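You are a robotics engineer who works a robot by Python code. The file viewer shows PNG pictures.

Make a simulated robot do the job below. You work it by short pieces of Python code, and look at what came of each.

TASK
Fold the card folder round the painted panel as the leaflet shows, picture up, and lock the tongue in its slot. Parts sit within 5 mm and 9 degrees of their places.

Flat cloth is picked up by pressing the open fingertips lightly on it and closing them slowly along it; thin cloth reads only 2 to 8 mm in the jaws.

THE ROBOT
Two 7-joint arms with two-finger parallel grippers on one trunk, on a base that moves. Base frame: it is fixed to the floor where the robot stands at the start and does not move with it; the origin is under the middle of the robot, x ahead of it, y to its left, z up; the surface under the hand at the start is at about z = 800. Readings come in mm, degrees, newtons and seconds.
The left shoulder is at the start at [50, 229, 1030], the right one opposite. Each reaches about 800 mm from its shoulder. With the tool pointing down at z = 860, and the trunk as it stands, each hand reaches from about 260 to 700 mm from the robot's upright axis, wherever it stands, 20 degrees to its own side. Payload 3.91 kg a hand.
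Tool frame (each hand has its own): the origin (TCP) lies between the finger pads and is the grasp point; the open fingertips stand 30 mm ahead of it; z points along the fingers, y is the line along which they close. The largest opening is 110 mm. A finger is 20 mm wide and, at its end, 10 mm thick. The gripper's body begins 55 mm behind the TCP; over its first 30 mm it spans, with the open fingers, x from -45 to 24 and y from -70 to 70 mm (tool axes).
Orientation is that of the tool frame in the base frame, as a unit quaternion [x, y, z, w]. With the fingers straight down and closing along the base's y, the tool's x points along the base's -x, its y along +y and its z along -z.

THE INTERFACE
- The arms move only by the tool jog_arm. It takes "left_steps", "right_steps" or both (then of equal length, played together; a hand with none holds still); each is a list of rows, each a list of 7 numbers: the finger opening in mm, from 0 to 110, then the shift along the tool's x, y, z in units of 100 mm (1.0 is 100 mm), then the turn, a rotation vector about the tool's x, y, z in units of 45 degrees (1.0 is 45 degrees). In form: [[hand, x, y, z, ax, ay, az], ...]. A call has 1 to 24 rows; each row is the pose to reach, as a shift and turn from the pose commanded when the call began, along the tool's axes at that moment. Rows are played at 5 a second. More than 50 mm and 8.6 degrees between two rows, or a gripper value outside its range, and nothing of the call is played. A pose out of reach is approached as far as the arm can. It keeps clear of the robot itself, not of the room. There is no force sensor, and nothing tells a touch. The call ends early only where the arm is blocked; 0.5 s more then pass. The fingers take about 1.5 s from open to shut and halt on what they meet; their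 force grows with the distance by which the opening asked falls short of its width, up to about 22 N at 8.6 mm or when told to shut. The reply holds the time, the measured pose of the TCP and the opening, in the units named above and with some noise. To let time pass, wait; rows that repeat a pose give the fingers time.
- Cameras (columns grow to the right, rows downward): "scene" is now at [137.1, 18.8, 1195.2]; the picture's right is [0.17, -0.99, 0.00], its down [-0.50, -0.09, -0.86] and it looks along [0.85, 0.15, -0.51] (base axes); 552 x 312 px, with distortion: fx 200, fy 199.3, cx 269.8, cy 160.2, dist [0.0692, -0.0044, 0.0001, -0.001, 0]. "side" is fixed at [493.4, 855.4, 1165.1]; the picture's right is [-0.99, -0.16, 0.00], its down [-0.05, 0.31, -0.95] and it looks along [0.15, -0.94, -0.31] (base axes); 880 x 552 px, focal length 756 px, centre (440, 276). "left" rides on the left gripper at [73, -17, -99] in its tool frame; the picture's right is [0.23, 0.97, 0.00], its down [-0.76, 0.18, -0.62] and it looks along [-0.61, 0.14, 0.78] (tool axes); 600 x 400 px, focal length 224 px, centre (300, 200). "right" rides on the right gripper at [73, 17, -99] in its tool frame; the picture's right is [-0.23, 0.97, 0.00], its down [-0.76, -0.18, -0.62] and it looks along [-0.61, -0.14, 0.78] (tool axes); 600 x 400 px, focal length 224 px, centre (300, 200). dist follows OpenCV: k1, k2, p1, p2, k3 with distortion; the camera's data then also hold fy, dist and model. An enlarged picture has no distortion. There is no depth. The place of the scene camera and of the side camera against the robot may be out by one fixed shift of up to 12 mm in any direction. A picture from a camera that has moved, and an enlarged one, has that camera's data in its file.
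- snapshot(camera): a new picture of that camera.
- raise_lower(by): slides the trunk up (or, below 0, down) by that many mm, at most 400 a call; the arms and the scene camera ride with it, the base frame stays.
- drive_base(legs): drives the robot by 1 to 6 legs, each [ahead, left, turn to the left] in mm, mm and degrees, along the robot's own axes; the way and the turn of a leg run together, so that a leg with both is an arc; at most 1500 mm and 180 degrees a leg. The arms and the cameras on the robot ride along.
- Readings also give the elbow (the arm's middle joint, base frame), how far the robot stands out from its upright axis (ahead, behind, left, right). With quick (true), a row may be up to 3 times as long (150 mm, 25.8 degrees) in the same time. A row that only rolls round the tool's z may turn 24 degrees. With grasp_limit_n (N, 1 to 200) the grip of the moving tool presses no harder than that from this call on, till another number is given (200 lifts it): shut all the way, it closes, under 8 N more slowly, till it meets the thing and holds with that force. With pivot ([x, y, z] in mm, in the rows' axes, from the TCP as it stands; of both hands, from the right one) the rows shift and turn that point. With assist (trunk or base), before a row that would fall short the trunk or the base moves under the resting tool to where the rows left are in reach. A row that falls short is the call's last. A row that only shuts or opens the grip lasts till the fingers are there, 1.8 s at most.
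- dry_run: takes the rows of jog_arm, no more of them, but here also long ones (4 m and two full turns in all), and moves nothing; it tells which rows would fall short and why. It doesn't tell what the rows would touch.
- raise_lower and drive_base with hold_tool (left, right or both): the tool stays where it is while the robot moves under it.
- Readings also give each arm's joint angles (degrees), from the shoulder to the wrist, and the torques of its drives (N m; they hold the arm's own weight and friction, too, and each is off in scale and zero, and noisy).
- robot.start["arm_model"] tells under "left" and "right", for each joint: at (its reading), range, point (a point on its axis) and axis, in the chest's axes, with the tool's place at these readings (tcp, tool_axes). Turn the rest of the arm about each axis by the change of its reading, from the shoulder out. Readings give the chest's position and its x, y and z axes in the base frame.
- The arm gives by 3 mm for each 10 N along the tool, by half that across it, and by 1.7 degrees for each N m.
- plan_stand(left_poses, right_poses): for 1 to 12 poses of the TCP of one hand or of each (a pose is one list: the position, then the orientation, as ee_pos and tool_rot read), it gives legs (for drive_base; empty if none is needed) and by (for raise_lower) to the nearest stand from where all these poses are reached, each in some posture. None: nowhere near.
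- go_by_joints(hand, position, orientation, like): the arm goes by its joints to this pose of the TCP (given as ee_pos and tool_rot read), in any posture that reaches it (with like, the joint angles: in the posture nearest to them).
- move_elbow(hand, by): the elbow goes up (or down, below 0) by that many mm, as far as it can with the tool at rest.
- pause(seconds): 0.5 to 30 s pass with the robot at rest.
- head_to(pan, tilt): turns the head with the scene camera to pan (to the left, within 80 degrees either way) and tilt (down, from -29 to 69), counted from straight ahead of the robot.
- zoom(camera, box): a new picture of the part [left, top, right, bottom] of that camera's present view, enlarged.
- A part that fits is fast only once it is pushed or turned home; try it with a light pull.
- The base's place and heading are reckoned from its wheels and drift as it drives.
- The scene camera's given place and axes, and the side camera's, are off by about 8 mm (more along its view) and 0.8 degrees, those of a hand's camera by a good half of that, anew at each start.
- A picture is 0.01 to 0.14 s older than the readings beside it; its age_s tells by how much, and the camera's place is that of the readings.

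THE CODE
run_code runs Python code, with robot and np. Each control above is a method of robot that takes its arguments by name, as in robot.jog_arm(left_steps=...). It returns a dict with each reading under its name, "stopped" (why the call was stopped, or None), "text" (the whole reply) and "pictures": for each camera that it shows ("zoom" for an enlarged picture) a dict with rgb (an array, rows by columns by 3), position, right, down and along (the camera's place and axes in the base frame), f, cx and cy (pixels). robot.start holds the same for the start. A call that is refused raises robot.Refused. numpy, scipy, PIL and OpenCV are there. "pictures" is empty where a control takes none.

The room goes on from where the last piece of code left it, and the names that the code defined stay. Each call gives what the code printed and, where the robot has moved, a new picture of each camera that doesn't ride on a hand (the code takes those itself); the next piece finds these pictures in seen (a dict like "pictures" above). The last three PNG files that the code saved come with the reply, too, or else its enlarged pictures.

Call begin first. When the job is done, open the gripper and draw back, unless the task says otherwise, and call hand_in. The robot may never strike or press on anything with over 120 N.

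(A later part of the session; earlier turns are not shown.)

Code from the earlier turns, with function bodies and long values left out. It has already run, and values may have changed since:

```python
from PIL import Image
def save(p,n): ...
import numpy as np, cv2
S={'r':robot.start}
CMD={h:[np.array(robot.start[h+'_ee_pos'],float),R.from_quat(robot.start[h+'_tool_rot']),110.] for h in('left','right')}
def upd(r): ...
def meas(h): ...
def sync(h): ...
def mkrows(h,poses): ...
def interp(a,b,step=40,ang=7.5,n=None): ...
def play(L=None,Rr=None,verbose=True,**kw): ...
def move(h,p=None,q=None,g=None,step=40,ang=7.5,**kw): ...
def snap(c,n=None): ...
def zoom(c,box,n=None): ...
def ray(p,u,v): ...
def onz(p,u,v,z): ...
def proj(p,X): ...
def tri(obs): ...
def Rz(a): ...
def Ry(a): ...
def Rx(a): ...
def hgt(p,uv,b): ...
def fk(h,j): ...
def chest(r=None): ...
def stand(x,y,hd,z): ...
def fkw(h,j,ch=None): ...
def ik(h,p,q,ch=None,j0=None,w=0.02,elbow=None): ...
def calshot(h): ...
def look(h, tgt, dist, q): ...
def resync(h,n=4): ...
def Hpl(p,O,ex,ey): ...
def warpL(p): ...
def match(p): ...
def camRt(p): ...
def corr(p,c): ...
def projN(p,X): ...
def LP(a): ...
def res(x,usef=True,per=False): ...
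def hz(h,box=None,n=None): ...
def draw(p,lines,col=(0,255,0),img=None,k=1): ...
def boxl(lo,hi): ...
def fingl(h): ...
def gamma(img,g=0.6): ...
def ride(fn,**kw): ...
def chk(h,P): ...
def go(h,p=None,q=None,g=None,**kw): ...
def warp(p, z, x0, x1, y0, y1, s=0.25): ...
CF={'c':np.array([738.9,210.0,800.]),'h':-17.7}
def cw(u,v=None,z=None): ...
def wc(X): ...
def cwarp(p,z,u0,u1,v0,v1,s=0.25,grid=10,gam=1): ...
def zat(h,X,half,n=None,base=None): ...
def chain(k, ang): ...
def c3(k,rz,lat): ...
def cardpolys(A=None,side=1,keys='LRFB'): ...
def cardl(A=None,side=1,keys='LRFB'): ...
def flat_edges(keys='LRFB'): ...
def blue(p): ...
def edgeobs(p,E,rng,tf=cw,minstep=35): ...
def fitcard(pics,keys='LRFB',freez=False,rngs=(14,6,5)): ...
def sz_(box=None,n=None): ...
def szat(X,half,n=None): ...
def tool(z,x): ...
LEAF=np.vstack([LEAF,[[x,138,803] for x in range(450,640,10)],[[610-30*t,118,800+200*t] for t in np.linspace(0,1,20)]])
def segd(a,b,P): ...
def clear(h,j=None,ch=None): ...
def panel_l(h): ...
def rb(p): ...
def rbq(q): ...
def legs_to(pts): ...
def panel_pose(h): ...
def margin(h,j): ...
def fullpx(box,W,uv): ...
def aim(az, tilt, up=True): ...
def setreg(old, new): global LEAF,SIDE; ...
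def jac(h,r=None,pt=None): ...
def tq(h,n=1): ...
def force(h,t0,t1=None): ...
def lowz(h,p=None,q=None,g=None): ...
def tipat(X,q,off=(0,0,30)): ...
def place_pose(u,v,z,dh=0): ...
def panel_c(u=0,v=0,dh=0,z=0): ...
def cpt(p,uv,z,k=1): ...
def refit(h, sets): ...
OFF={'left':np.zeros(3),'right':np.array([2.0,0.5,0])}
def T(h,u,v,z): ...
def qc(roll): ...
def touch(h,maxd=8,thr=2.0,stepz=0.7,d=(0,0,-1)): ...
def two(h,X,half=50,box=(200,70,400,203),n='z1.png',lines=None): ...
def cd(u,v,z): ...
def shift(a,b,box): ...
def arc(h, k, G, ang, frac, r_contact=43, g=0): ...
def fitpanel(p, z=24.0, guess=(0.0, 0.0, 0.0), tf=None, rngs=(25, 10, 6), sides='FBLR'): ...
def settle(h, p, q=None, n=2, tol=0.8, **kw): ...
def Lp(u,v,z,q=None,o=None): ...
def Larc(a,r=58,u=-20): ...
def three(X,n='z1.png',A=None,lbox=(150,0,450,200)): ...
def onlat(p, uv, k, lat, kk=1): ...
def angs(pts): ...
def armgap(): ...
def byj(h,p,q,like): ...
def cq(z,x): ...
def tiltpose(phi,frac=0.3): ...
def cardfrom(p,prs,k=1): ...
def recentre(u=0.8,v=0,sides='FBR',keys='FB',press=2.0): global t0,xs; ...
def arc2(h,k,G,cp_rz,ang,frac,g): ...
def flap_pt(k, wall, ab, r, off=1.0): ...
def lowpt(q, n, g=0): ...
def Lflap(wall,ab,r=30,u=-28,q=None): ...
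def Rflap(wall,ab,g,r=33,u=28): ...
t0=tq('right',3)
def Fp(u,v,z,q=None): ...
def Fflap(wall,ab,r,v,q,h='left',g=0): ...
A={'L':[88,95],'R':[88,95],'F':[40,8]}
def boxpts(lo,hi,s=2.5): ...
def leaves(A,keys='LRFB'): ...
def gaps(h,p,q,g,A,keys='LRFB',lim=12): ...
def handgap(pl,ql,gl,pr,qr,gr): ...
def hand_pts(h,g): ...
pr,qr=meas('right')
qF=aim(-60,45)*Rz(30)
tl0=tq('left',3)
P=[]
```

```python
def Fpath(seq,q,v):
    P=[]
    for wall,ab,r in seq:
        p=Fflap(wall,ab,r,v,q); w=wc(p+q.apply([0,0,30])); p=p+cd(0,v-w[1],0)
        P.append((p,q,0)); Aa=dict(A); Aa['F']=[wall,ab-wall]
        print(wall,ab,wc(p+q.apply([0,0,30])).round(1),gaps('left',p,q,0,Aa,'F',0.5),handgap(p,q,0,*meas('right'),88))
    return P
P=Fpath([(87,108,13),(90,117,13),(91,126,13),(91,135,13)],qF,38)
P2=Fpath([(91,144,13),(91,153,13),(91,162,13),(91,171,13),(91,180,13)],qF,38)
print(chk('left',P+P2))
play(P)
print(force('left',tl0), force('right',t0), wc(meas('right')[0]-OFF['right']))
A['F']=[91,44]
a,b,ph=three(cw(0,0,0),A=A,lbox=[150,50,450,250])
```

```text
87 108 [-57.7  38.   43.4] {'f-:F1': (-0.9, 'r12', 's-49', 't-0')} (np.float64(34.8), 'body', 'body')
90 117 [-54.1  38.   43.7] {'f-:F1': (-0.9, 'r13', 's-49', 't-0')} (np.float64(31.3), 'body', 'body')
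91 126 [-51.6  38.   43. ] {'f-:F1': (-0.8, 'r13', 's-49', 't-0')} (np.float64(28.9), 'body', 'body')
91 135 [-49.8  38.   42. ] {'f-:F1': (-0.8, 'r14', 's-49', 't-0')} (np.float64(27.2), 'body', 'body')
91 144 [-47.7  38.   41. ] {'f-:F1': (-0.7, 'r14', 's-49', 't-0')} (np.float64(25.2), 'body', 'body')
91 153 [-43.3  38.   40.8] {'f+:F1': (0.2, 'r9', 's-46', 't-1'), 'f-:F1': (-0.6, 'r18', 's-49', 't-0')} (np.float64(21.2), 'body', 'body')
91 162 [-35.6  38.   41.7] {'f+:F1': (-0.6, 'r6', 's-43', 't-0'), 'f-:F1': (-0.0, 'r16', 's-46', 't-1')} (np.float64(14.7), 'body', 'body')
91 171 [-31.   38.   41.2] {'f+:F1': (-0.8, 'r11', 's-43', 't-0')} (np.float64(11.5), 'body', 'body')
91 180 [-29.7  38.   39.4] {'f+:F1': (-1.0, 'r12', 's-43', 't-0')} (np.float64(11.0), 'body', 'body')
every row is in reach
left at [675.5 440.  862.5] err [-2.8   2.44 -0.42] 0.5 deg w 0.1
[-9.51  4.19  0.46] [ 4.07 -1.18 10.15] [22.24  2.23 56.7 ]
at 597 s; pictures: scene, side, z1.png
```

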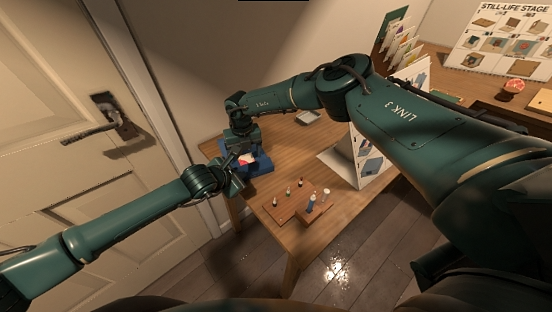

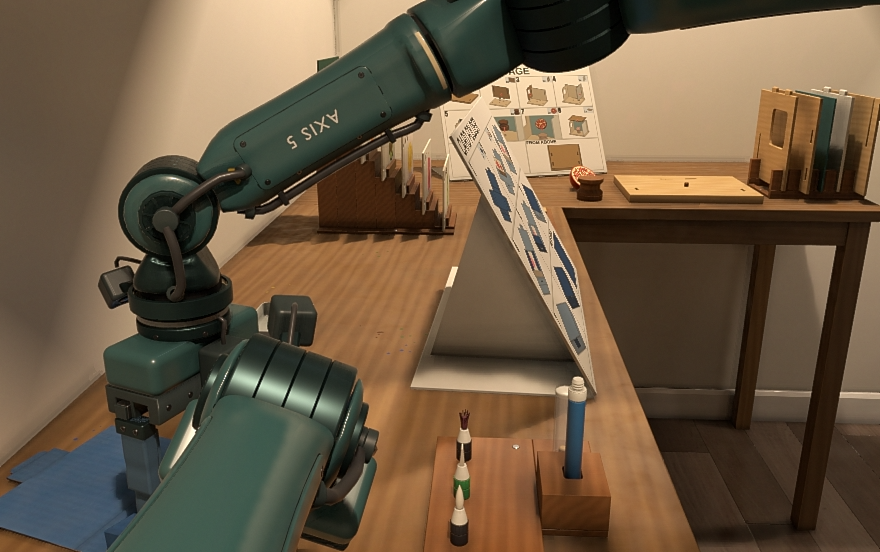

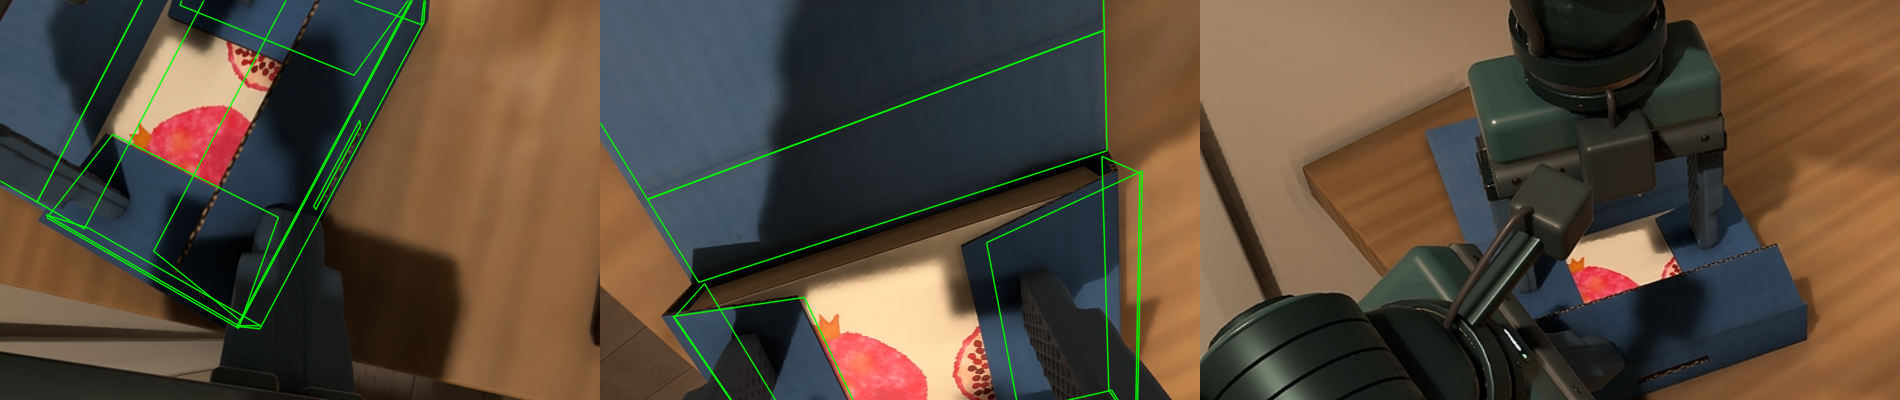

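```python
P=Fpath([(88,112,13),(80,100,13),(70,88,15),(60,76,18),(54,66,20)],qF,38)
play(P)
print(force('left',tl0), force('right',t0), wc(meas('right')[0]-OFF['right']))
pr,qr=meas('right')
for az,tilt,roll,v in[(-60,45,30,52),(-70,50,30,50),(-75,50,40,50),(-68,52,20,50),(-80,48,45,50),(-70,50,60,50)]:
    q=aim(az,tilt)*Rz(roll); out=[]
    for wall,ab,r in[(62,80,26),(91,120,24),(91,150,22),(91,180,22)]:
        p=Fflap(wall,ab,r,v,q); j,er,_=ik('left',p,q); out.append((handgap(p,q,0,pr,qr,88),j[4:].round().tolist(),round(er)))
    print(az,tilt,roll,[(float(o[0][0]),o[0][1],o[1],o[2]) for o in out])
A['F']=[61,17]
a,b,ph=three(cw(0,0,0),A=A,lbox=[150,50,450,250])
```

```text
88 112 [-56.3  38.   43.7] {'f-:F1': (-0.9, 'r12', 's-49', 't-0')} (np.float64(36.5), 'body', 'body')
80 100 [-63.1  38.   41.6] {'f-:F1': (-0.9, 'r10', 's-49', 't-0')} (np.float64(43.0), 'body', 'body')
70 88 [-70.8  38.   38.2] {'f-:F1': (-0.9, 'r20', 's-33', 't-0')} (np.float64(50.5), 'body', 'body')
60 76 [-79.3  38.   35.5] {'f-:F1': (-0.9, 'r20', 's-33', 't0')} (np.float64(58.8), 'body', 'body')
54 66 [-85.4  38.   33.7] {'f-:F1': (-1.0, 'r23', 's-34', 't-0')} (np.float64(64.8), 'body', 'body')
left at [644.3 444.1 853.9] err [ 0.93 -0.27 -0.74] 0.2 deg w 0.1
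[-1.18  1.86  1.36] [ 2.37 -0.84 11.44] [22.43  2.27 56.7 ]
-60 45 30 [(63.4, 'body', [-150.0, 45.0, 5.0], 0), (30.4, 'body', [-145.0, 43.0, -0.0], 0), (22.9, 'body', [-143.0, 41.0, -1.0], 0), (11.7, 'cam', [-140.0, 38.0, -6.0], 0)]
-70 50 30 [(58.8, 'body', [-141.0, 32.0, -6.0], 0), (30.1, 'body', [-132.0, 29.0, -12.0], 0), (23.1, 'body', [-129.0, 27.0, -16.0], 0), (19.8, 'body', [-122.0, 26.0, -24.0], 0)]
-75 50 40 [(57.3, 'body', [-132.0, 24.0, -17.0], 0), (29.7, 'body', [-119.0, 25.0, -34.0], 0), (16.5, 'body', [-115.0, 28.0, -45.0], 0), (8.4, 'body', [-112.0, 29.0, -53.0], 0)]
-68 52 20 [(67.1, 'body', [-146.0, 33.0, 3.0], 0), (37.5, 'body', [-138.0, 30.0, -1.0], 0), (33.4, 'body', [-136.0, 28.0, -3.0], 0), (25.9, 'f-', [-129.0, 25.0, -9.0], 0)]
-80 48 45 [(49.9, 'body', [-117.0, 28.0, -44.0], 0), (24.7, 'body', [-111.0, 34.0, -60.0], 0), (10.1, 'body', [-109.0, 37.0, -67.0], 0), (3.0, 'body', [-108.0, 38.0, -73.0], 0)]
-70 50 60 [(60.8, 'body', [-146.0, 26.0, -17.0], 0), (36.0, 'body', [-139.0, 19.0, -17.0], 0), (19.0, 'body', [-136.0, 13.0, -12.0], 0), (15.2, 'body', [-139.0, 10.0, -7.0], 0)]
at 598 s; pictures: scene, side, z1.png
```

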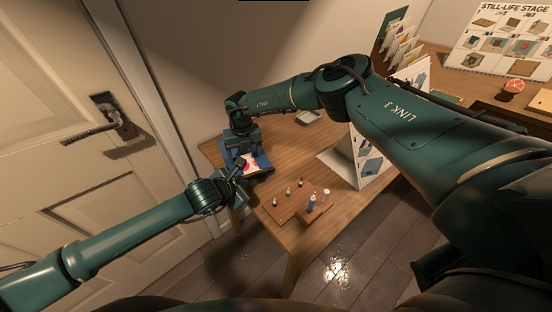

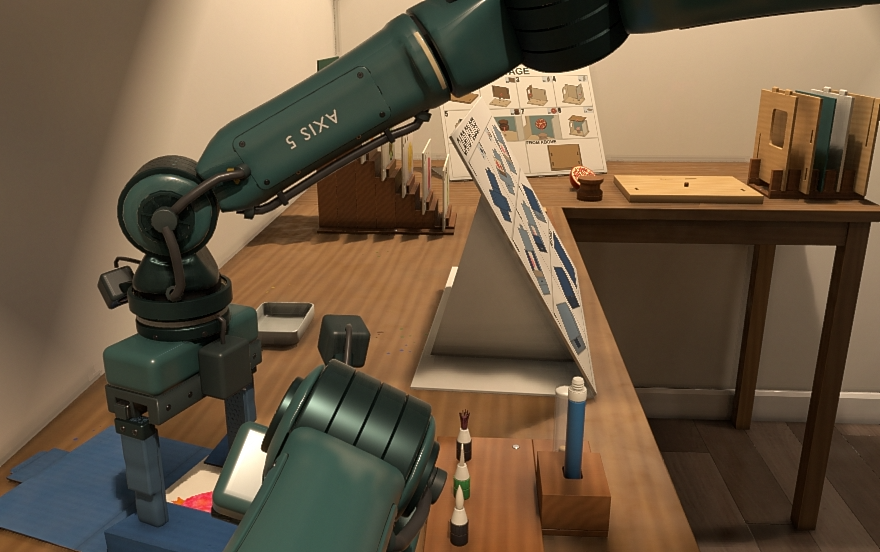

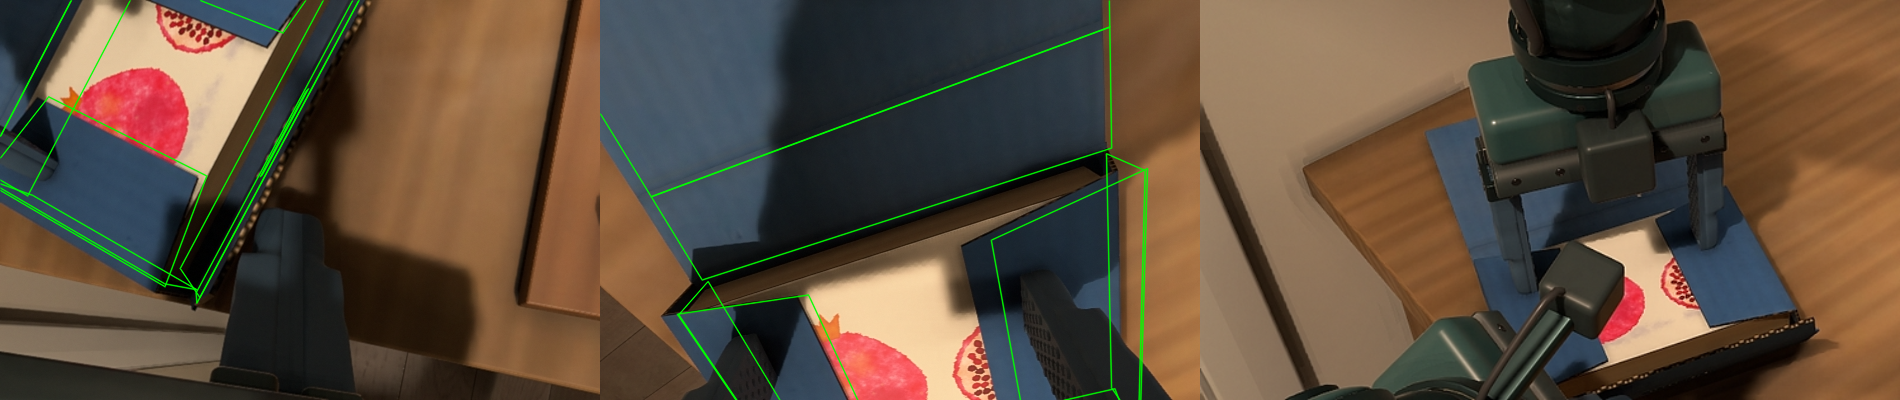

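```python
CF['c']=CF['c']+cd(-1.0,0.5,0)
qF=aim(-67,51)*Rz(20)
go('left',CMD['left'][0]+cd(-10,0,3),verbose=False)
p0=Fflap(58,72,27,46,qF); w=wc(p0+qF.apply([0,0,30])); p0=p0+cd(-4,46-w[1],0)
go('left',p0,qF)
tl0=tq('left',3)
P=Fpath([(62,78,26),(68,88,26),(74,98,25),(80,108,25),(85,118,24),(88,128,24),(90,138,23),(90,148,22)],qF,46)
P2=Fpath([(90,158,22),(90,168,22),(90,178,22)],qF,46)
print(chk('left',P+P2))
play(P)
print(force('left',tl0), force('right',t0), wc(meas('right')[0]-OFF['right']))
A['F']=[90,58]
a,b,ph=three(cw(0,0,0),A=A,lbox=[150,50,450,250])
```

```text
left at [644.2 457.7 861.1] err [1.53 1.14 0.34] 0.1 deg w 0.1
   elbow [528.3, 885.5, 1023.7] j [48.9, 16.2, -82.9, 88.4, -149.1, 35.5, 5.9]
62 78 [-79.8  46.   43.6] {'f-:F1': (-0.9, 'r28', 's-43', 't0')} (np.float64(65.4), 'body', 'body')
68 88 [-72.5  46.   48.4] {'f-:F1': (-1.0, 'r31', 's-43', 't-0')} (np.float64(59.4), 'body', 'body')
74 98 [-64.9  46.   53.2] {'f-:F1': (-0.9, 'r20', 's-56', 't-0')} (np.float64(53.4), 'body', 'body')
80 108 [-57.4  46.   56.3] {'f-:F1': (-1.0, 'r24', 's-56', 't-0')} (np.float64(48.0), 'body', 'body')
85 118 [-51.1  46.   55.2] {'f-:F1': (-1.0, 'r24', 's-56', 't-0')} (np.float64(43.9), 'body', 'body')
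88 128 [-45.9  46.   53.3] {'f-:F1': (-1.0, 'r24', 's-56', 't-0')} (np.float64(40.9), 'body', 'body')
90 138 [-42.3  46.   50.1] {'f-:F1': (-0.9, 'r23', 's-56', 't-0')} (np.float64(39.1), 'body', 'body')
90 148 [-40.   46.   46.8] {'f-:F1': (-0.8, 'r23', 's-56', 't-0')} (np.float64(38.2), 'body', 'body')
90 158 [-34.9  46.   44.6] {'f+:F1': (0.2, 'r18', 's-53', 't-1'), 'f-:F1': (-0.7, 'r27', 's-56', 't-0')} (np.float64(36.2), 'cam', 'body')
90 168 [-26.2  46.   43.2] {'f+:F1': (-0.8, 'r16', 's-49', 't-0'), 'f-:F1': (-0.0, 'r25', 's-53', 't-1')} (np.float64(31.5), 'f-', 'f-')
90 178 [-21.6  46.   40.4] {'f+:F1': (-1.0, 'r20', 's-49', 't-0')} (np.float64(27.3), 'f-', 'f-')
every row is in reach
left at [690.4 448.3 867.5] err [0.36 0.99 2.13] 0.2 deg w 0.1
[-4.09  3.19  3.52] [ 3.1  -1.16 11.  ] [23.22  1.83 56.7 ]
at 603 s; pictures: scene, side, z1.png
```

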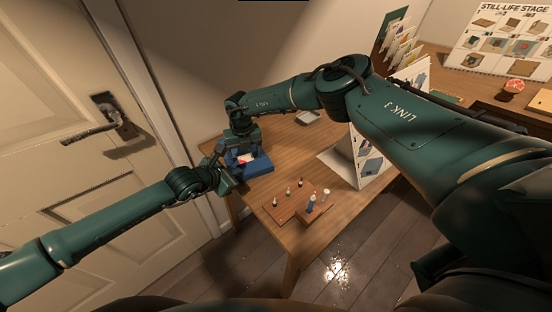

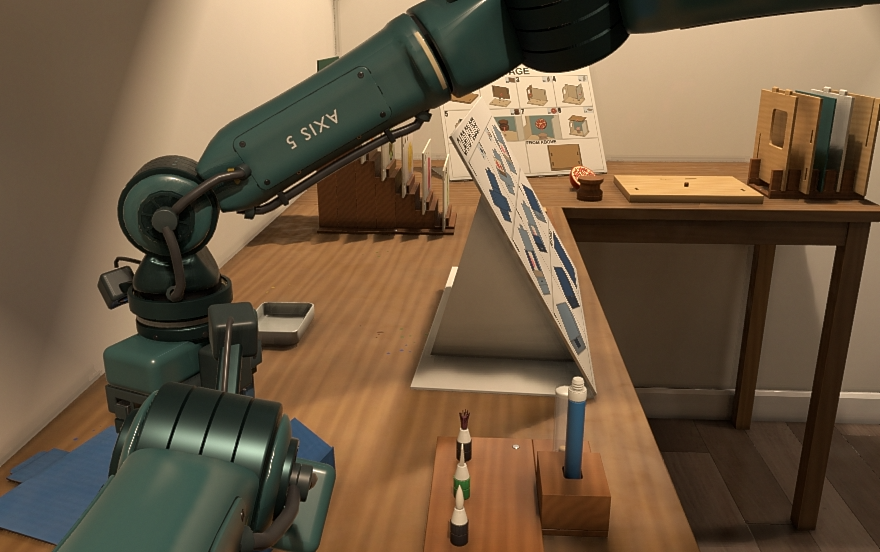

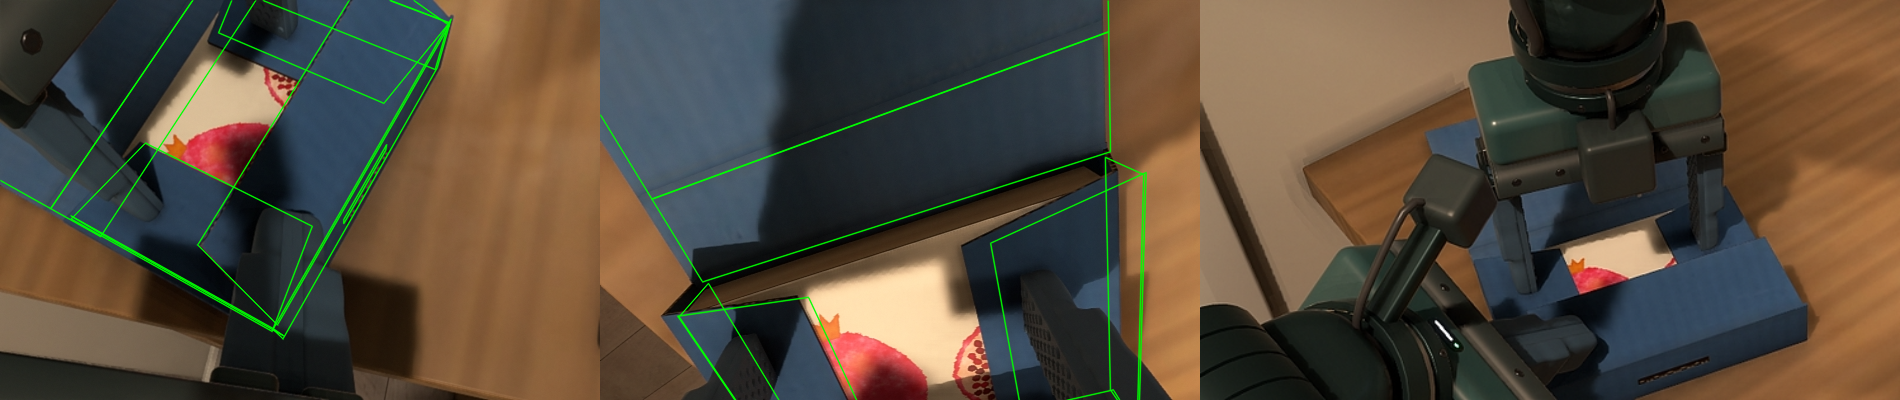

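```python
def corner_pose(X,q,c,h='left'): return X+OFF[h]-q.apply(c)
C4=np.array([[x,y,30.] for x in(-9,9) for y in(-9,9)])
n=cd(np.sin(np.radians(148)),0,np.cos(np.radians(148))); cF=C4[(qF.apply(C4)@n).argmax()]; print(cF, wc(CMD['left'][0]+qF.apply(cF)))
P=[]
for wall,ab,r,roll in[(90,156,24,14),(90,164,25,8),(90,172,25,4),(90,178,25,2),(90,183,25,2)]:
    q=aim(-67,52)*Rz(roll); d,z=flap_pt('F',wall,ab,r); p=corner_pose(cw(-d,56,z),q,cF); Aa=dict(A); Aa['F']=[wall,ab-wall]
    print(wc(p+q.apply([0,0,30])).round(1),gaps('left',p,q,0,Aa,'F',0.5),handgap(p,q,0,*meas('right'),88)); P.append((p,q,0))
print(chk('left',P))
```

```text
[-9. -9. 30.] [-32.38  55.26  42.61]
[-36.4  46.5  45.5] {'f-:F1': (-0.8, 'r24', 's-57', 't-0')} (np.float64(36.5), 'cam', 'body')
[-33.2  46.4  43.6] {'f-:F1': (-0.8, 'r25', 's-57', 't-0')} (np.float64(25.9), 'cam', 'body')
[-31.6  46.4  40.7] {'f+:F1': (-0.2, 'r17', 's-52', 't-1'), 'f-:F1': (-0.8, 'r25', 's-57', 't-0')} (np.float64(19.9), 'cam', 'body')
[-30.9  46.4  38.4] {'f+:F1': (-0.8, 'r17', 's-52', 't-0'), 'f-:F1': (-0.8, 'r25', 's-57', 't-0')} (np.float64(18.0), 'cam', 'body')
[-30.9  46.4  36.2] {'f+:F1': (-1.0, 'r8', 's-48', 't-0'), 'f-:F1': (-1.0, 'r22', 's-55', 't0')} (np.float64(17.6), 'cam', 'body')
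every row is in reach
at 603 s; pictures: scene, side
```

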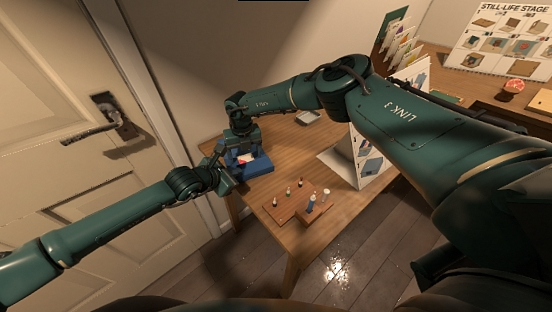

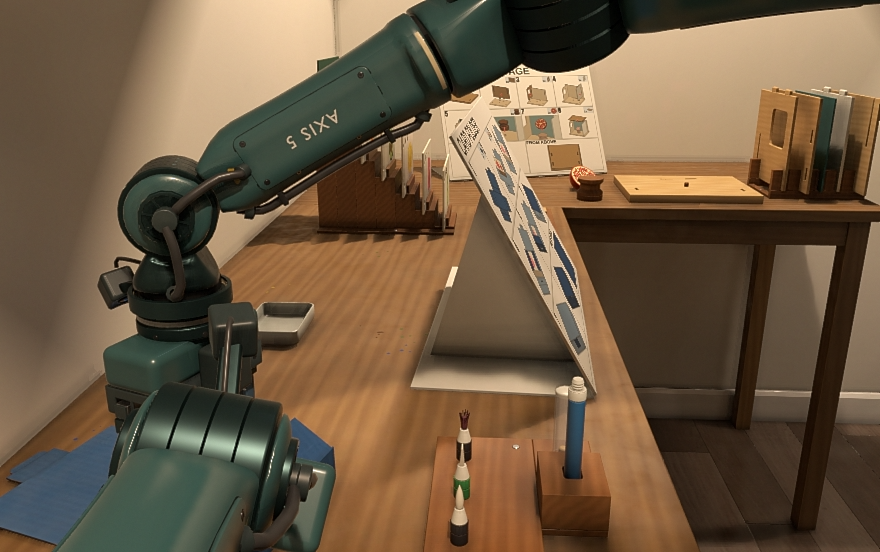

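```python
P=[]
for wall,ab,r,roll in[(90,156,24,14),(90,164,25,8),(90,172,26,3),(90,178,26.5,0),(90,184,27,-2)]:
    q=aim(-66,53)*Rz(roll); d,z=flap_pt('F',wall,ab,r); p=corner_pose(cw(-d,56,z),q,cF)
    print(handgap(p,q,0,*meas('right'),88)); P.append((p,q,0))
print(chk('left',P)); play(P)
print(force('left',tl0), force('right',t0), wc(meas('right')[0]-OFF['right']), wc(meas('left')[0]+meas('left')[1].apply(cF)))
A['F']=[90,88]
a,b,ph=three(cw(0,0,0),A=A,lbox=[150,50,450,250])
```

```text
(np.float64(38.3), 'cam', 'body')
(np.float64(27.9), 'cam', 'body')
(np.float64(21.4), 'cam', 'body')
(np.float64(20.3), 'cam', 'body')
(np.float64(20.5), 'cam', 'body')
every row is in reach
left at [701.4 446.4 857.1] err [0.13 0.54 3.1 ] 0.4 deg w 0.1
[-1.61  1.4   4.12] [ 3.   -1.24 11.08] [23.22  1.83 56.7 ] [-24.05  56.4   32.03]
at 604 s; pictures: scene, side, z1.png
```

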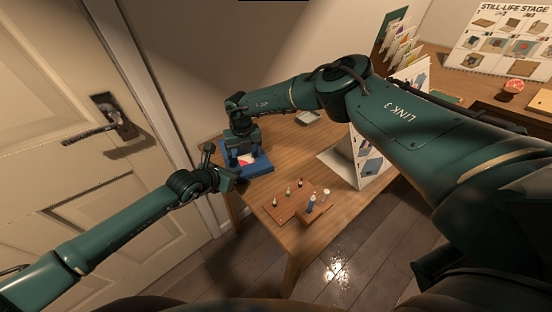

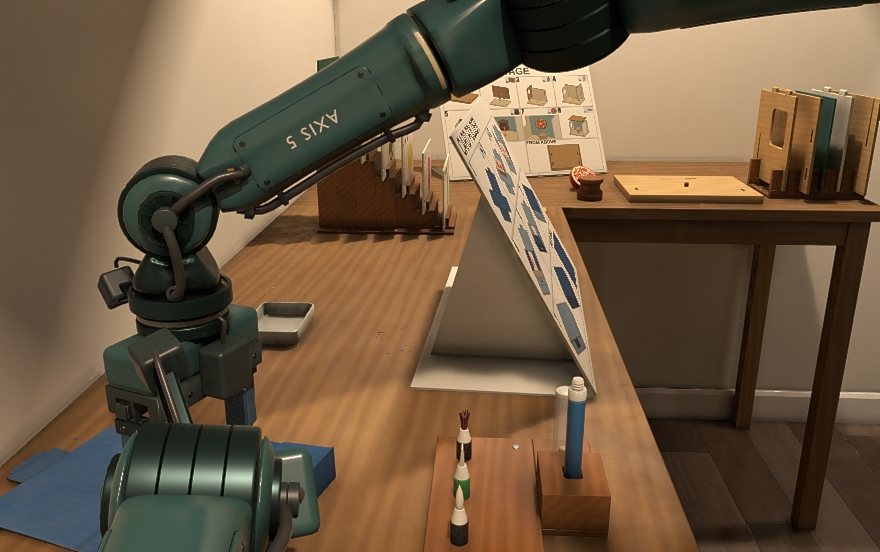

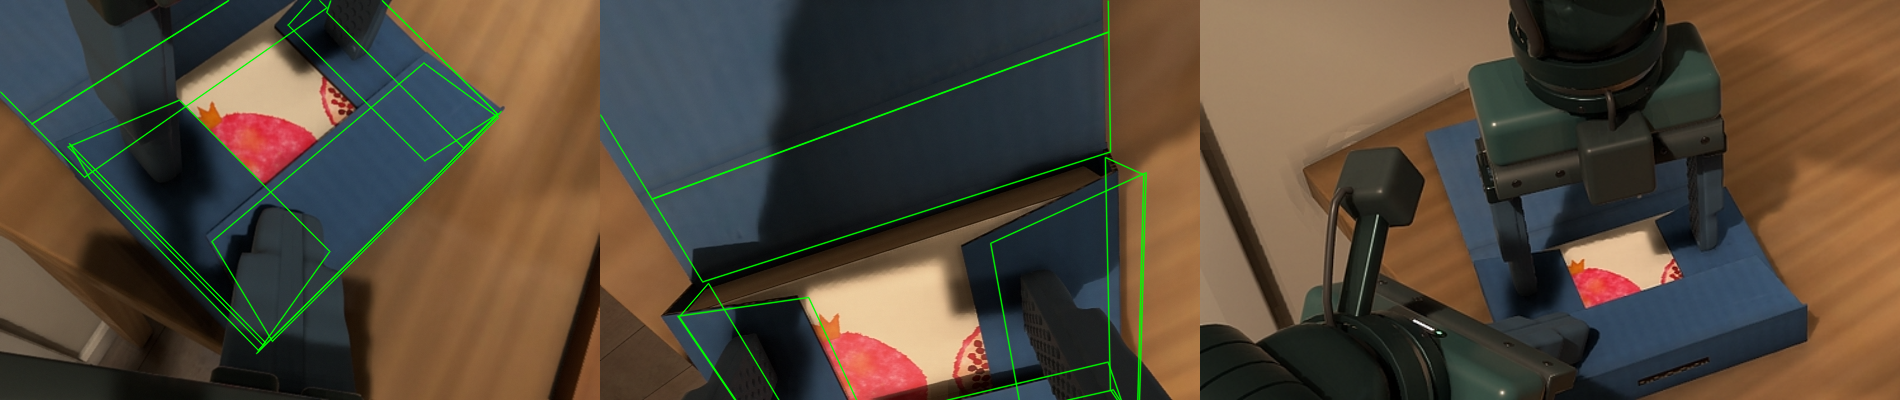

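```python
P=[]
for wall,ab,r,roll in[(88,174,26,3),(84,164,26,8),(79,154,26,12),(74,144,26,15),(68,132,26,18),(62,120,26,20),(56,108,26,20)]:
    q=aim(-66,53)*Rz(roll); d,z=flap_pt('F',wall,ab,r); p=corner_pose(cw(-d,56,z),q,cF); P.append((p,q,0))
print(chk('left',P)); play(P)
go('left',CMD['left'][0]+cd(-12,0,8),verbose=False)
q=aim(-72,50); go('left',tipat(cw(-30,150,75),q),q)
A['F']=[61,60]
print(force('right',t0)); print('shoulders',fkw('left',S['r']['left_joint angles'])[2][1],fkw('right',S['r']['right_joint angles'])[2][1])
a=hz('left',[150,20,450,220]); Image.fromarray(draw(a,cardl(A),k=2)).save('a.png')
```

```text
every row is in reach
left at [663.7 452.5 871.6] err [ 1.3  -1.25 -0.28] 0.1 deg w 0.1
left at [722.4 547.8 893.6] err [ 0.57 -0.06 -0.38] 0.2 deg w 0.1
   elbow [551.0, 952.0, 1081.8] j [58.8, 29.5, -83.5, 86.1, -109.3, 29.6, -9.2]
[ 2.32 -0.89 11.48]
shoulders [ 289.42  858.62 1223.52] [ 210.28  407.5  1223.57]
at 607 s; pictures: scene, side, a.png
```

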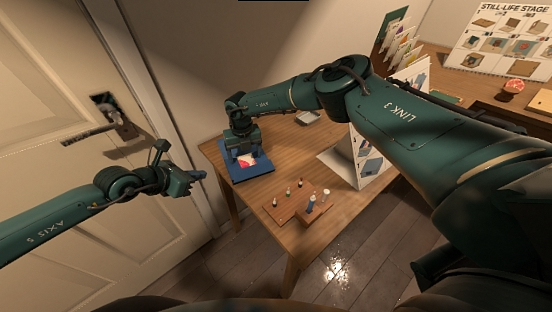

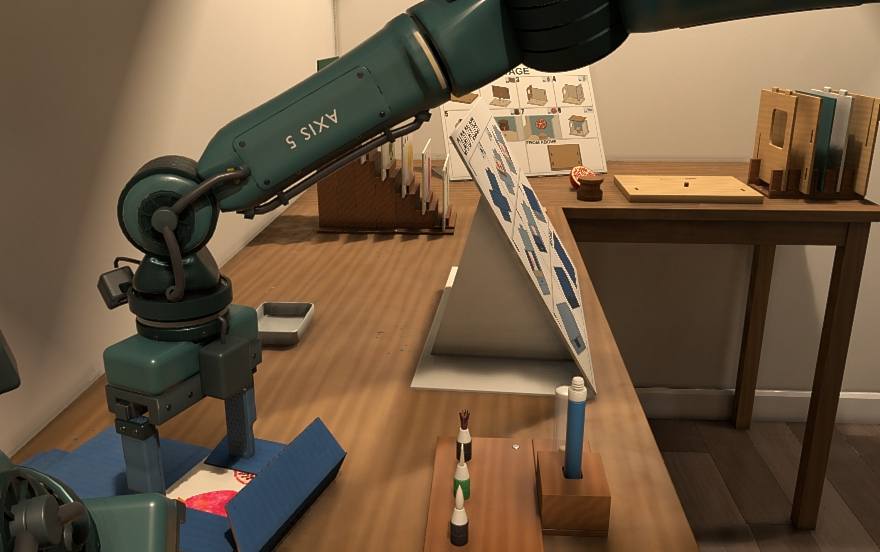

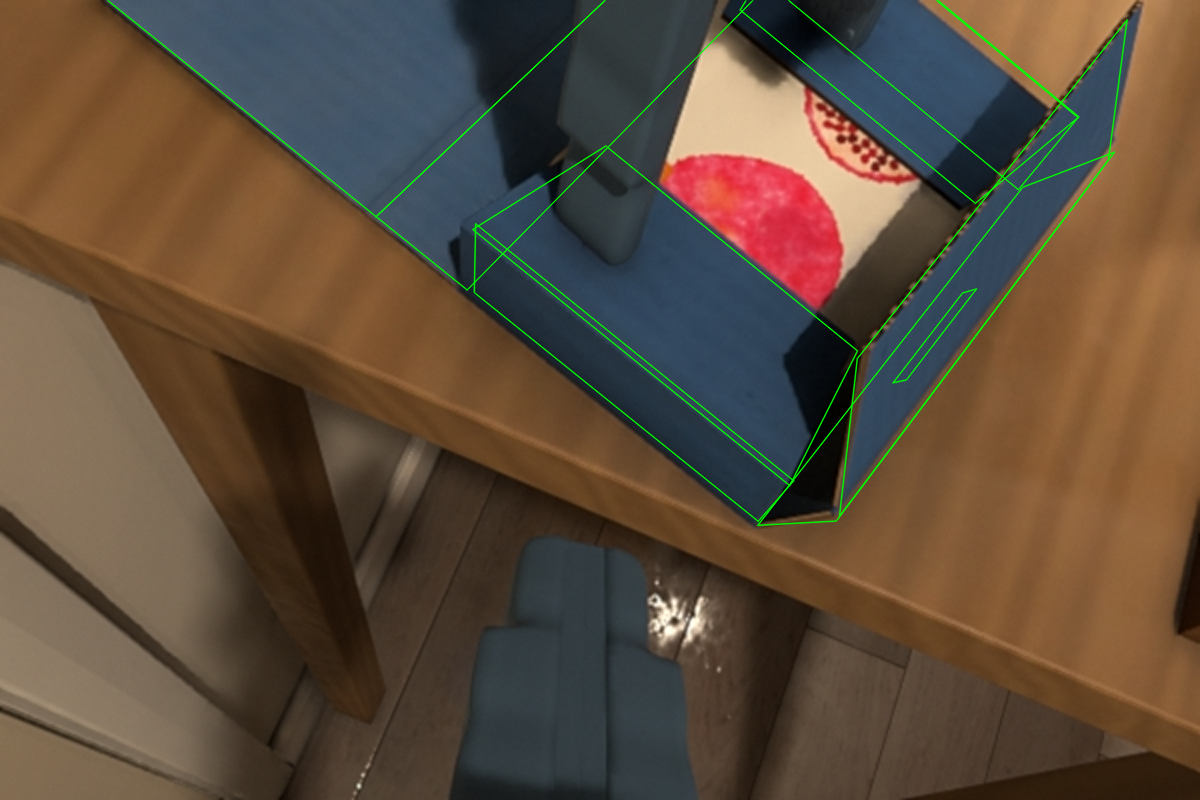

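```python
a=hz('left',[100,0,460,240])
im=cwarp(a,0,-140,240,-20,170,s=0.3,grid=20,gam=0.7)
try: Image.fromarray(im).save('a.png')
except Exception as ex: print(ex, type(im))
```

```text
at 607 s; pictures: a.png
```

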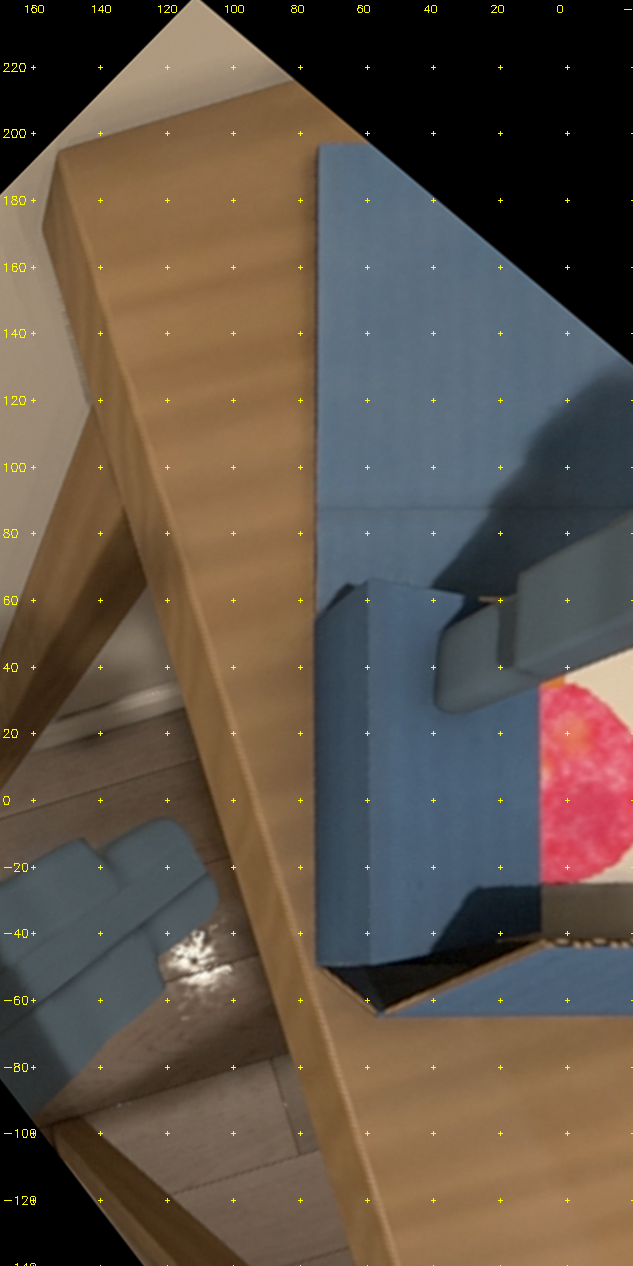

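```python
print(LEAF, OFF)
EDGE=(cw(0,93,0),CF['h']+16.9); print(EDGE, 'corner',cw(195,152.5,0))
```

```text
[[ 599.77  135.23 1067.  ]
 [ 600.39  120.61 1067.  ]
 [ 601.01  105.99 1067.  ]
 ...
 [ 584.86  110.27  978.95]
 [ 583.28  110.27  989.47]
 [ 581.71  110.28 1000.  ]] {'left': array([0., 0., 0.]), 'right': array([1.82, 2.82, 0.  ])}
(array([747.46, 464.31, 799.7 ]), np.float64(5.857272630786452)) corner [950.24 485.36 799.7 ]
at 607 s; pictures: none, as the robot has not moved
```

```python
CF0=dict(CF)
def dirv(a): return np.array([np.cos(np.radians(a)),0,np.sin(np.radians(a))])
def qside(ab,flip=False): return cq([0,-1,0],dirv(ab)*(-1 if flip else 1))
def needed():
    L=[('lid0',cw(105,93,1),qside(0)),('lid45',cw(89,93,39),qside(45)),('lid91',cw(51,93,55),qside(95)),('tab',cw(112,38,132),qside(66)),
       ('ff',cw(-45,70,60),aim(CF['h']-55,52)),('ff0',cw(-85,65,70),aim(CF['h']-55,52)),('tabin',cw(-75,20,32),aim(CF['h']-45,62))]
    Rr=[('clamp',cw(20,0,57),qc(-180)),('clampF',cw(0,0,57),qc(0)),('wipe',cw(104,-8,168),cq(dirv(-69),[0,-1,0])),('lidb',cw(100,-30,140),cq(dirv(-90),[0,-1,0])),('lidf',cw(-30,-30,65),cq(dirv(-90),[0,-1,0]))]
    return L,Rr
def evalstand(x,y,hd,z=1216):
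    ch=(np.array([x,y,z]),Rz(hd).as_matrix()); L,Rr=needed(); print('STAND',x,y,hd,z)
    for h,Ps,j0 in(('left',L,[50,40,-80,70,-60,30,-60]),('right',Rr,S['r']['right_joint angles'])):
        for nm,p,q in Ps:
            best=None
            for dj in([0]*7,[0,0,0,0,0,0,90],[0,0,0,0,0,0,-90],[0,0,0,0,0,0,-170]):
                j,er,pts=ik(h,p,q,ch=ch,j0=np.array(j0)+dj,w=0.01)
                if best is None or er<best[1]-0.5: best=(j,er,pts)
            j,er,pts=best
            print('  ',h,nm,j.round(),'err %.0f'%er,'sw %.0f'%np.linalg.norm(pts[5]-pts[1]),'elbow',pts[3].round(),min(v for k,v in clear(h,j,ch).items() if k not in('camz','elbow')) if h=='right' else '')
CF['c']=np.array([707,394,799.7]); CF['h']=10.
try:
    evalstand(202,640,-9.8); evalstand(278,691,-20); evalstand(278,691,-20,1140)
finally: CF.update(CF0)
```

```text
STAND 202 640 -9.8 1216
   left lid0 [ 48.  -5. -59.   7. -19.  61. -42.] err 33 sw 611 elbow [ 515.  776. 1018.] 
   left lid45 [ 50.  -5. -64.   8. -13.  62. -86.] err 3 sw 611 elbow [ 520.  772. 1025.] 
   left lid91 [  35.    6.  -46.   45.  -40.   46. -123.] err 0 sw 580 elbow [481. 841. 972.] 
   left tab [ 54.  -4. -50.  24. -34.  50. -91.] err 0 sw 605 elbow [ 536.  778. 1044.] 
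   left ff [  71.    8. -113.   90.    9.  -49.  -89.] err 0 sw 458 elbow [ 580.  830. 1106.] 
   left ff0 [  65.    7. -107.   95.    7.  -57.  -95.] err 0 sw 441 elbow [ 568.  829. 1079.] 
   left tabin [  38.   -2.  -85.   75.  -23.  -55. -102.] err 0 sw 508 elbow [473. 792. 973.] 
   right clamp [  89.   17. -126.   63.  -72.   58.   21.] err 0 sw 542 elbow [ 496.  281. 1200.] 158
   right clampF [  87.   22. -120.   70.  -81.   60. -154.] err 0 sw 523 elbow [ 483.  256. 1193.] 143
   right wipe [  97.   20. -118.   65.  -81.   50.  115.] err 0 sw 536 elbow [ 489.  267. 1243.] 181
   right lidb [  88.    3. -120.   24.  -62.   76.   89.] err 0 sw 605 elbow [ 518.  356. 1193.] 207
   right lidf [  96.   26. -133.   78.  -74.   53.  115.] err 0 sw 499 elbow [ 473.  237. 1232.] 136
STAND 278 691 -20 1216
   left lid0 [ 31.  10. -52.  43. -19.  43. -45.] err 0 sw 583 elbow [577. 868. 960.] 
   left lid45 [ 25.  14. -45.  60. -33.  34. -78.] err 0 sw 548 elbow [559. 897. 947.] 
   left lid91 [  18.   13.  -39.   72.  -49.   30. -117.] err 0 sw 516 elbow [523. 906. 930.] 
   left tab [ 36.  13. -49.  66. -43.  25. -79.] err 0 sw 533 elbow [601. 877. 977.] 
   left ff [  60.    9. -106.   98.    3.  -68.  -90.] err 0 sw 430 elbow [ 663.  825. 1059.] 
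   left ff0 [  66.    2. -112.  100.    6.  -74.  -81.] err 0 sw 423 elbow [ 664.  787. 1081.] 
   left tabin [ 34.  -4. -87.  78. -28. -69. -97.] err 0 sw 499 elbow [549. 789. 961.] 
   right clamp [  89.   19. -122.   74.  -81.   59.   22.] err 0 sw 513 elbow [ 498.  277. 1200.] 156
   right clampF [  89.   23. -122.   79.  -84.   58. -155.] err 0 sw 495 elbow [ 486.  262. 1202.] 149
   right wipe [ 100.   20. -121.   76.  -82.   47.  114.] err 0 sw 506 elbow [ 492.  273. 1259.] 191
   right lidb [  93.    8. -121.   47.  -65.   70.   94.] err 0 sw 576 elbow [ 529.  330. 1223.] 200
   right lidf [  97.   26. -132.   85.  -79.   52.  113.] err 0 sw 475 elbow [ 471.  245. 1235.] 140
STAND 278 691 -20 1140
   left lid0 [ 33.  21. -57.  67. -17.  28. -36.] err 0 sw 531 elbow [595. 922. 898.] 
   left lid45 [ 29.  22. -50.  78. -38.  22. -63.] err 0 sw 498 elbow [581. 935. 890.] 
   left lid91 [ 23.  22. -47.  88. -58.  19. -96.] err 0 sw 466 elbow [556. 940. 874.] 
   left tab [ 45.  21. -58.  79. -49.  15. -60.] err 0 sw 497 elbow [638. 904. 937.] 
   left ff [  81.    6. -113.  108.   18.  -71.  -79.] err 0 sw 393 elbow [ 695.  798. 1085.] 
   left ff0 [  79.    1. -111.  109.   19.  -78.  -79.] err 0 sw 387 elbow [ 685.  775. 1074.] 
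   left tabin [  35.   -4.  -80.   90.  -24.  -77. -108.] err 0 sw 458 elbow [556. 789. 889.] 
   right clamp [  99.   22. -121.   80.  -76.   64.   23.] err 0 sw 493 elbow [ 488.  266. 1173.] 142
   right clampF [  97.   26. -117.   86.  -81.   66. -154.] err 0 sw 474 elbow [ 473.  247. 1165.] 132
   right wipe [ 107.   22. -117.   77.  -77.   55.  112.] err 0 sw 502 elbow [ 480.  269. 1219.] 174
   right lidb [ 100.   10. -116.   50.  -67.   78.   96.] err 0 sw 569 elbow [ 521.  320. 1183.] 172
   right lidf [ 107.   29. -131.   91.  -73.   58.  112.] err 0 sw 455 elbow [ 455.  238. 1209.] 133
at 607 s; pictures: none, as the robot has not moved
```

```python
p,q=meas('right')
move('right',p+[0,0,0],step=3,verbose=False)
move('right',p+[0,0,45],step=8,verbose=False)
go('right',T('right',-10,0,150),qc(-180))
q=aim(-72,50); go('left',tipat(cw(-110,190,140),q),q)
print(clear('right'))
A={'L':[69,67],'R':[69,67],'F':[61,60]}
b=hz('right',[100,0,500,267]); Image.fromarray(draw(b,cardl(A),k=2)).save('b.png')
r=upd(robot.head_to(pan=45,tilt=50)); save(snap('scene'),'a.png')
r=upd(robot.head_to(pan=-25,tilt=48))
```

```text
right at [719.6 376.9 948.5] err [-2.05 -0.87 -1.2 ] 0.2 deg w 87.9
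   elbow [475.6, 243.3, 1254.0] j [98.4, 24.7, -121.5, 72.4, -73.0, 66.1, 43.1]
left at [652.9 602.7 958.6] err [ 1.93  0.26 -0.38] 0.3 deg w 0.1
   elbow [521.0, 1027.9, 1102.9] j [57.8, 45.3, -79.1, 113.7, -121.3, 37.8, 7.7]
{'upper': 191, 'fore': 172, 'wrist': 225, 'body': 185, 'cam': 256, 'camz': 1023, 'elbow': array([ 475.,  247., 1254.])}
at 615 s; pictures: scene, side, b.png, a.png
```

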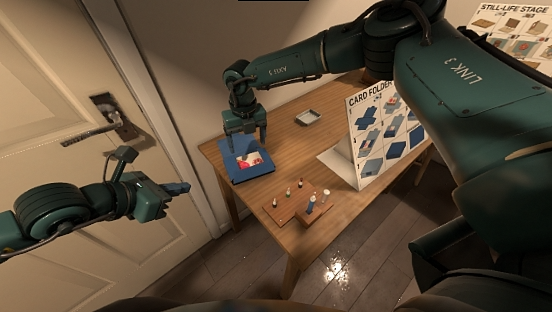

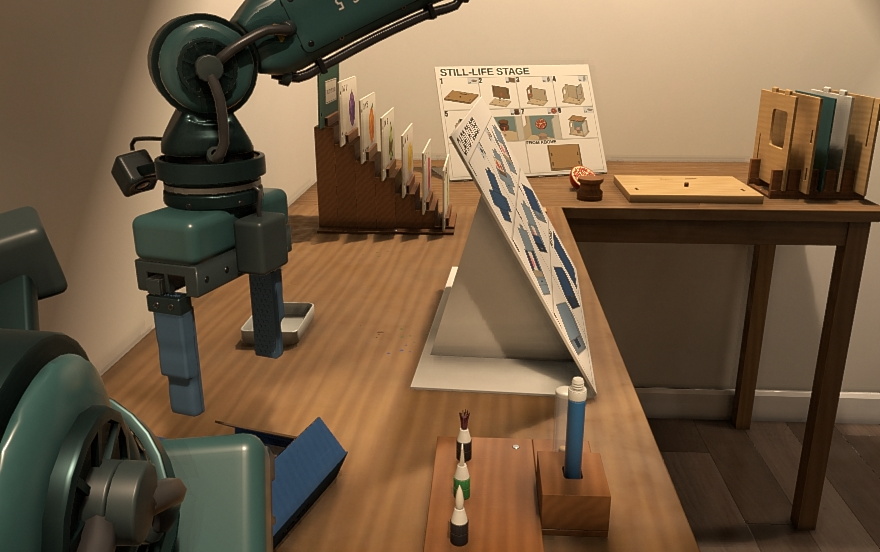

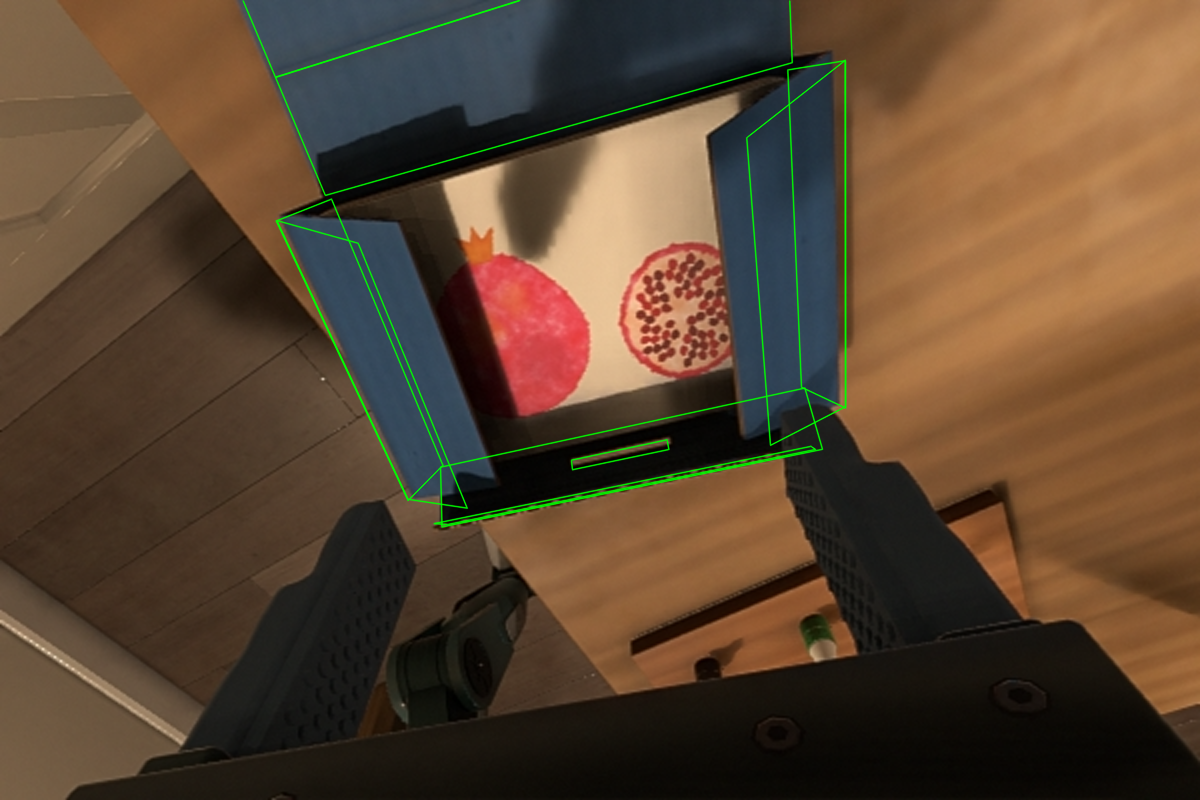

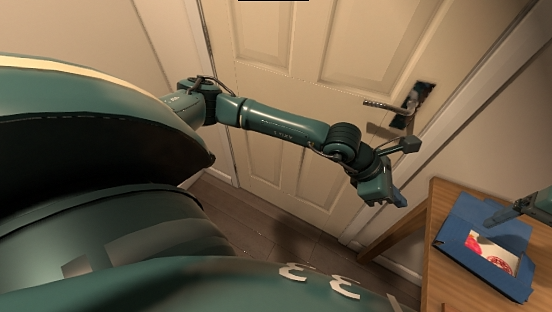

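```python
def rcam(box=None):
    p=dict(hz('right',box)); p['position']=np.array(p['position'])-OFF['right']; return p
old=dict(CF)
pb=rcam(); 
ride(robot.drive_base,legs=legs_to([(278,691,-20)]))
ride(robot.raise_lower,by=-25)
go('right',T('right',60,0,150),qc(-180))
q=aim(-72,50); go('left',tipat(cw(0,150,90),q),q)
pl=hz('left',[100,0,460,240]); pr_=rcam([120,0,480,240])
A={'L':[69,78],'R':[76,73],'F':[61,60]}
Image.fromarray(np.hstack([draw(pl,cardl(A),k=1.5),draw(pr_,cardl(A),k=1.5)])).save('a.png')
```

```text
base [278.7, 692.4, -20.3] chest [276.9, 689.8, 1223.5]
base [278.7, 692.4, -20.3] chest [276.9, 689.0, 1198.2]
right at [790.3 365.1 949.2] err [-0.05  0.74 -0.5 ] 0.7 deg w 87.9
   elbow [509.6, 296.3, 1224.3] j [96.0, 14.1, -116.8, 55.8, -69.8, 73.0, 28.2]
left at [751.7 542.4 908.8] err [ 0.43  0.29 -0.18] 0.2 deg w 0.1
   elbow [663.2, 976.4, 1050.0] j [53.2, 37.6, -75.5, 105.0, -134.7, 40.1, 19.5]
at 621 s; pictures: scene, side, a.png
```

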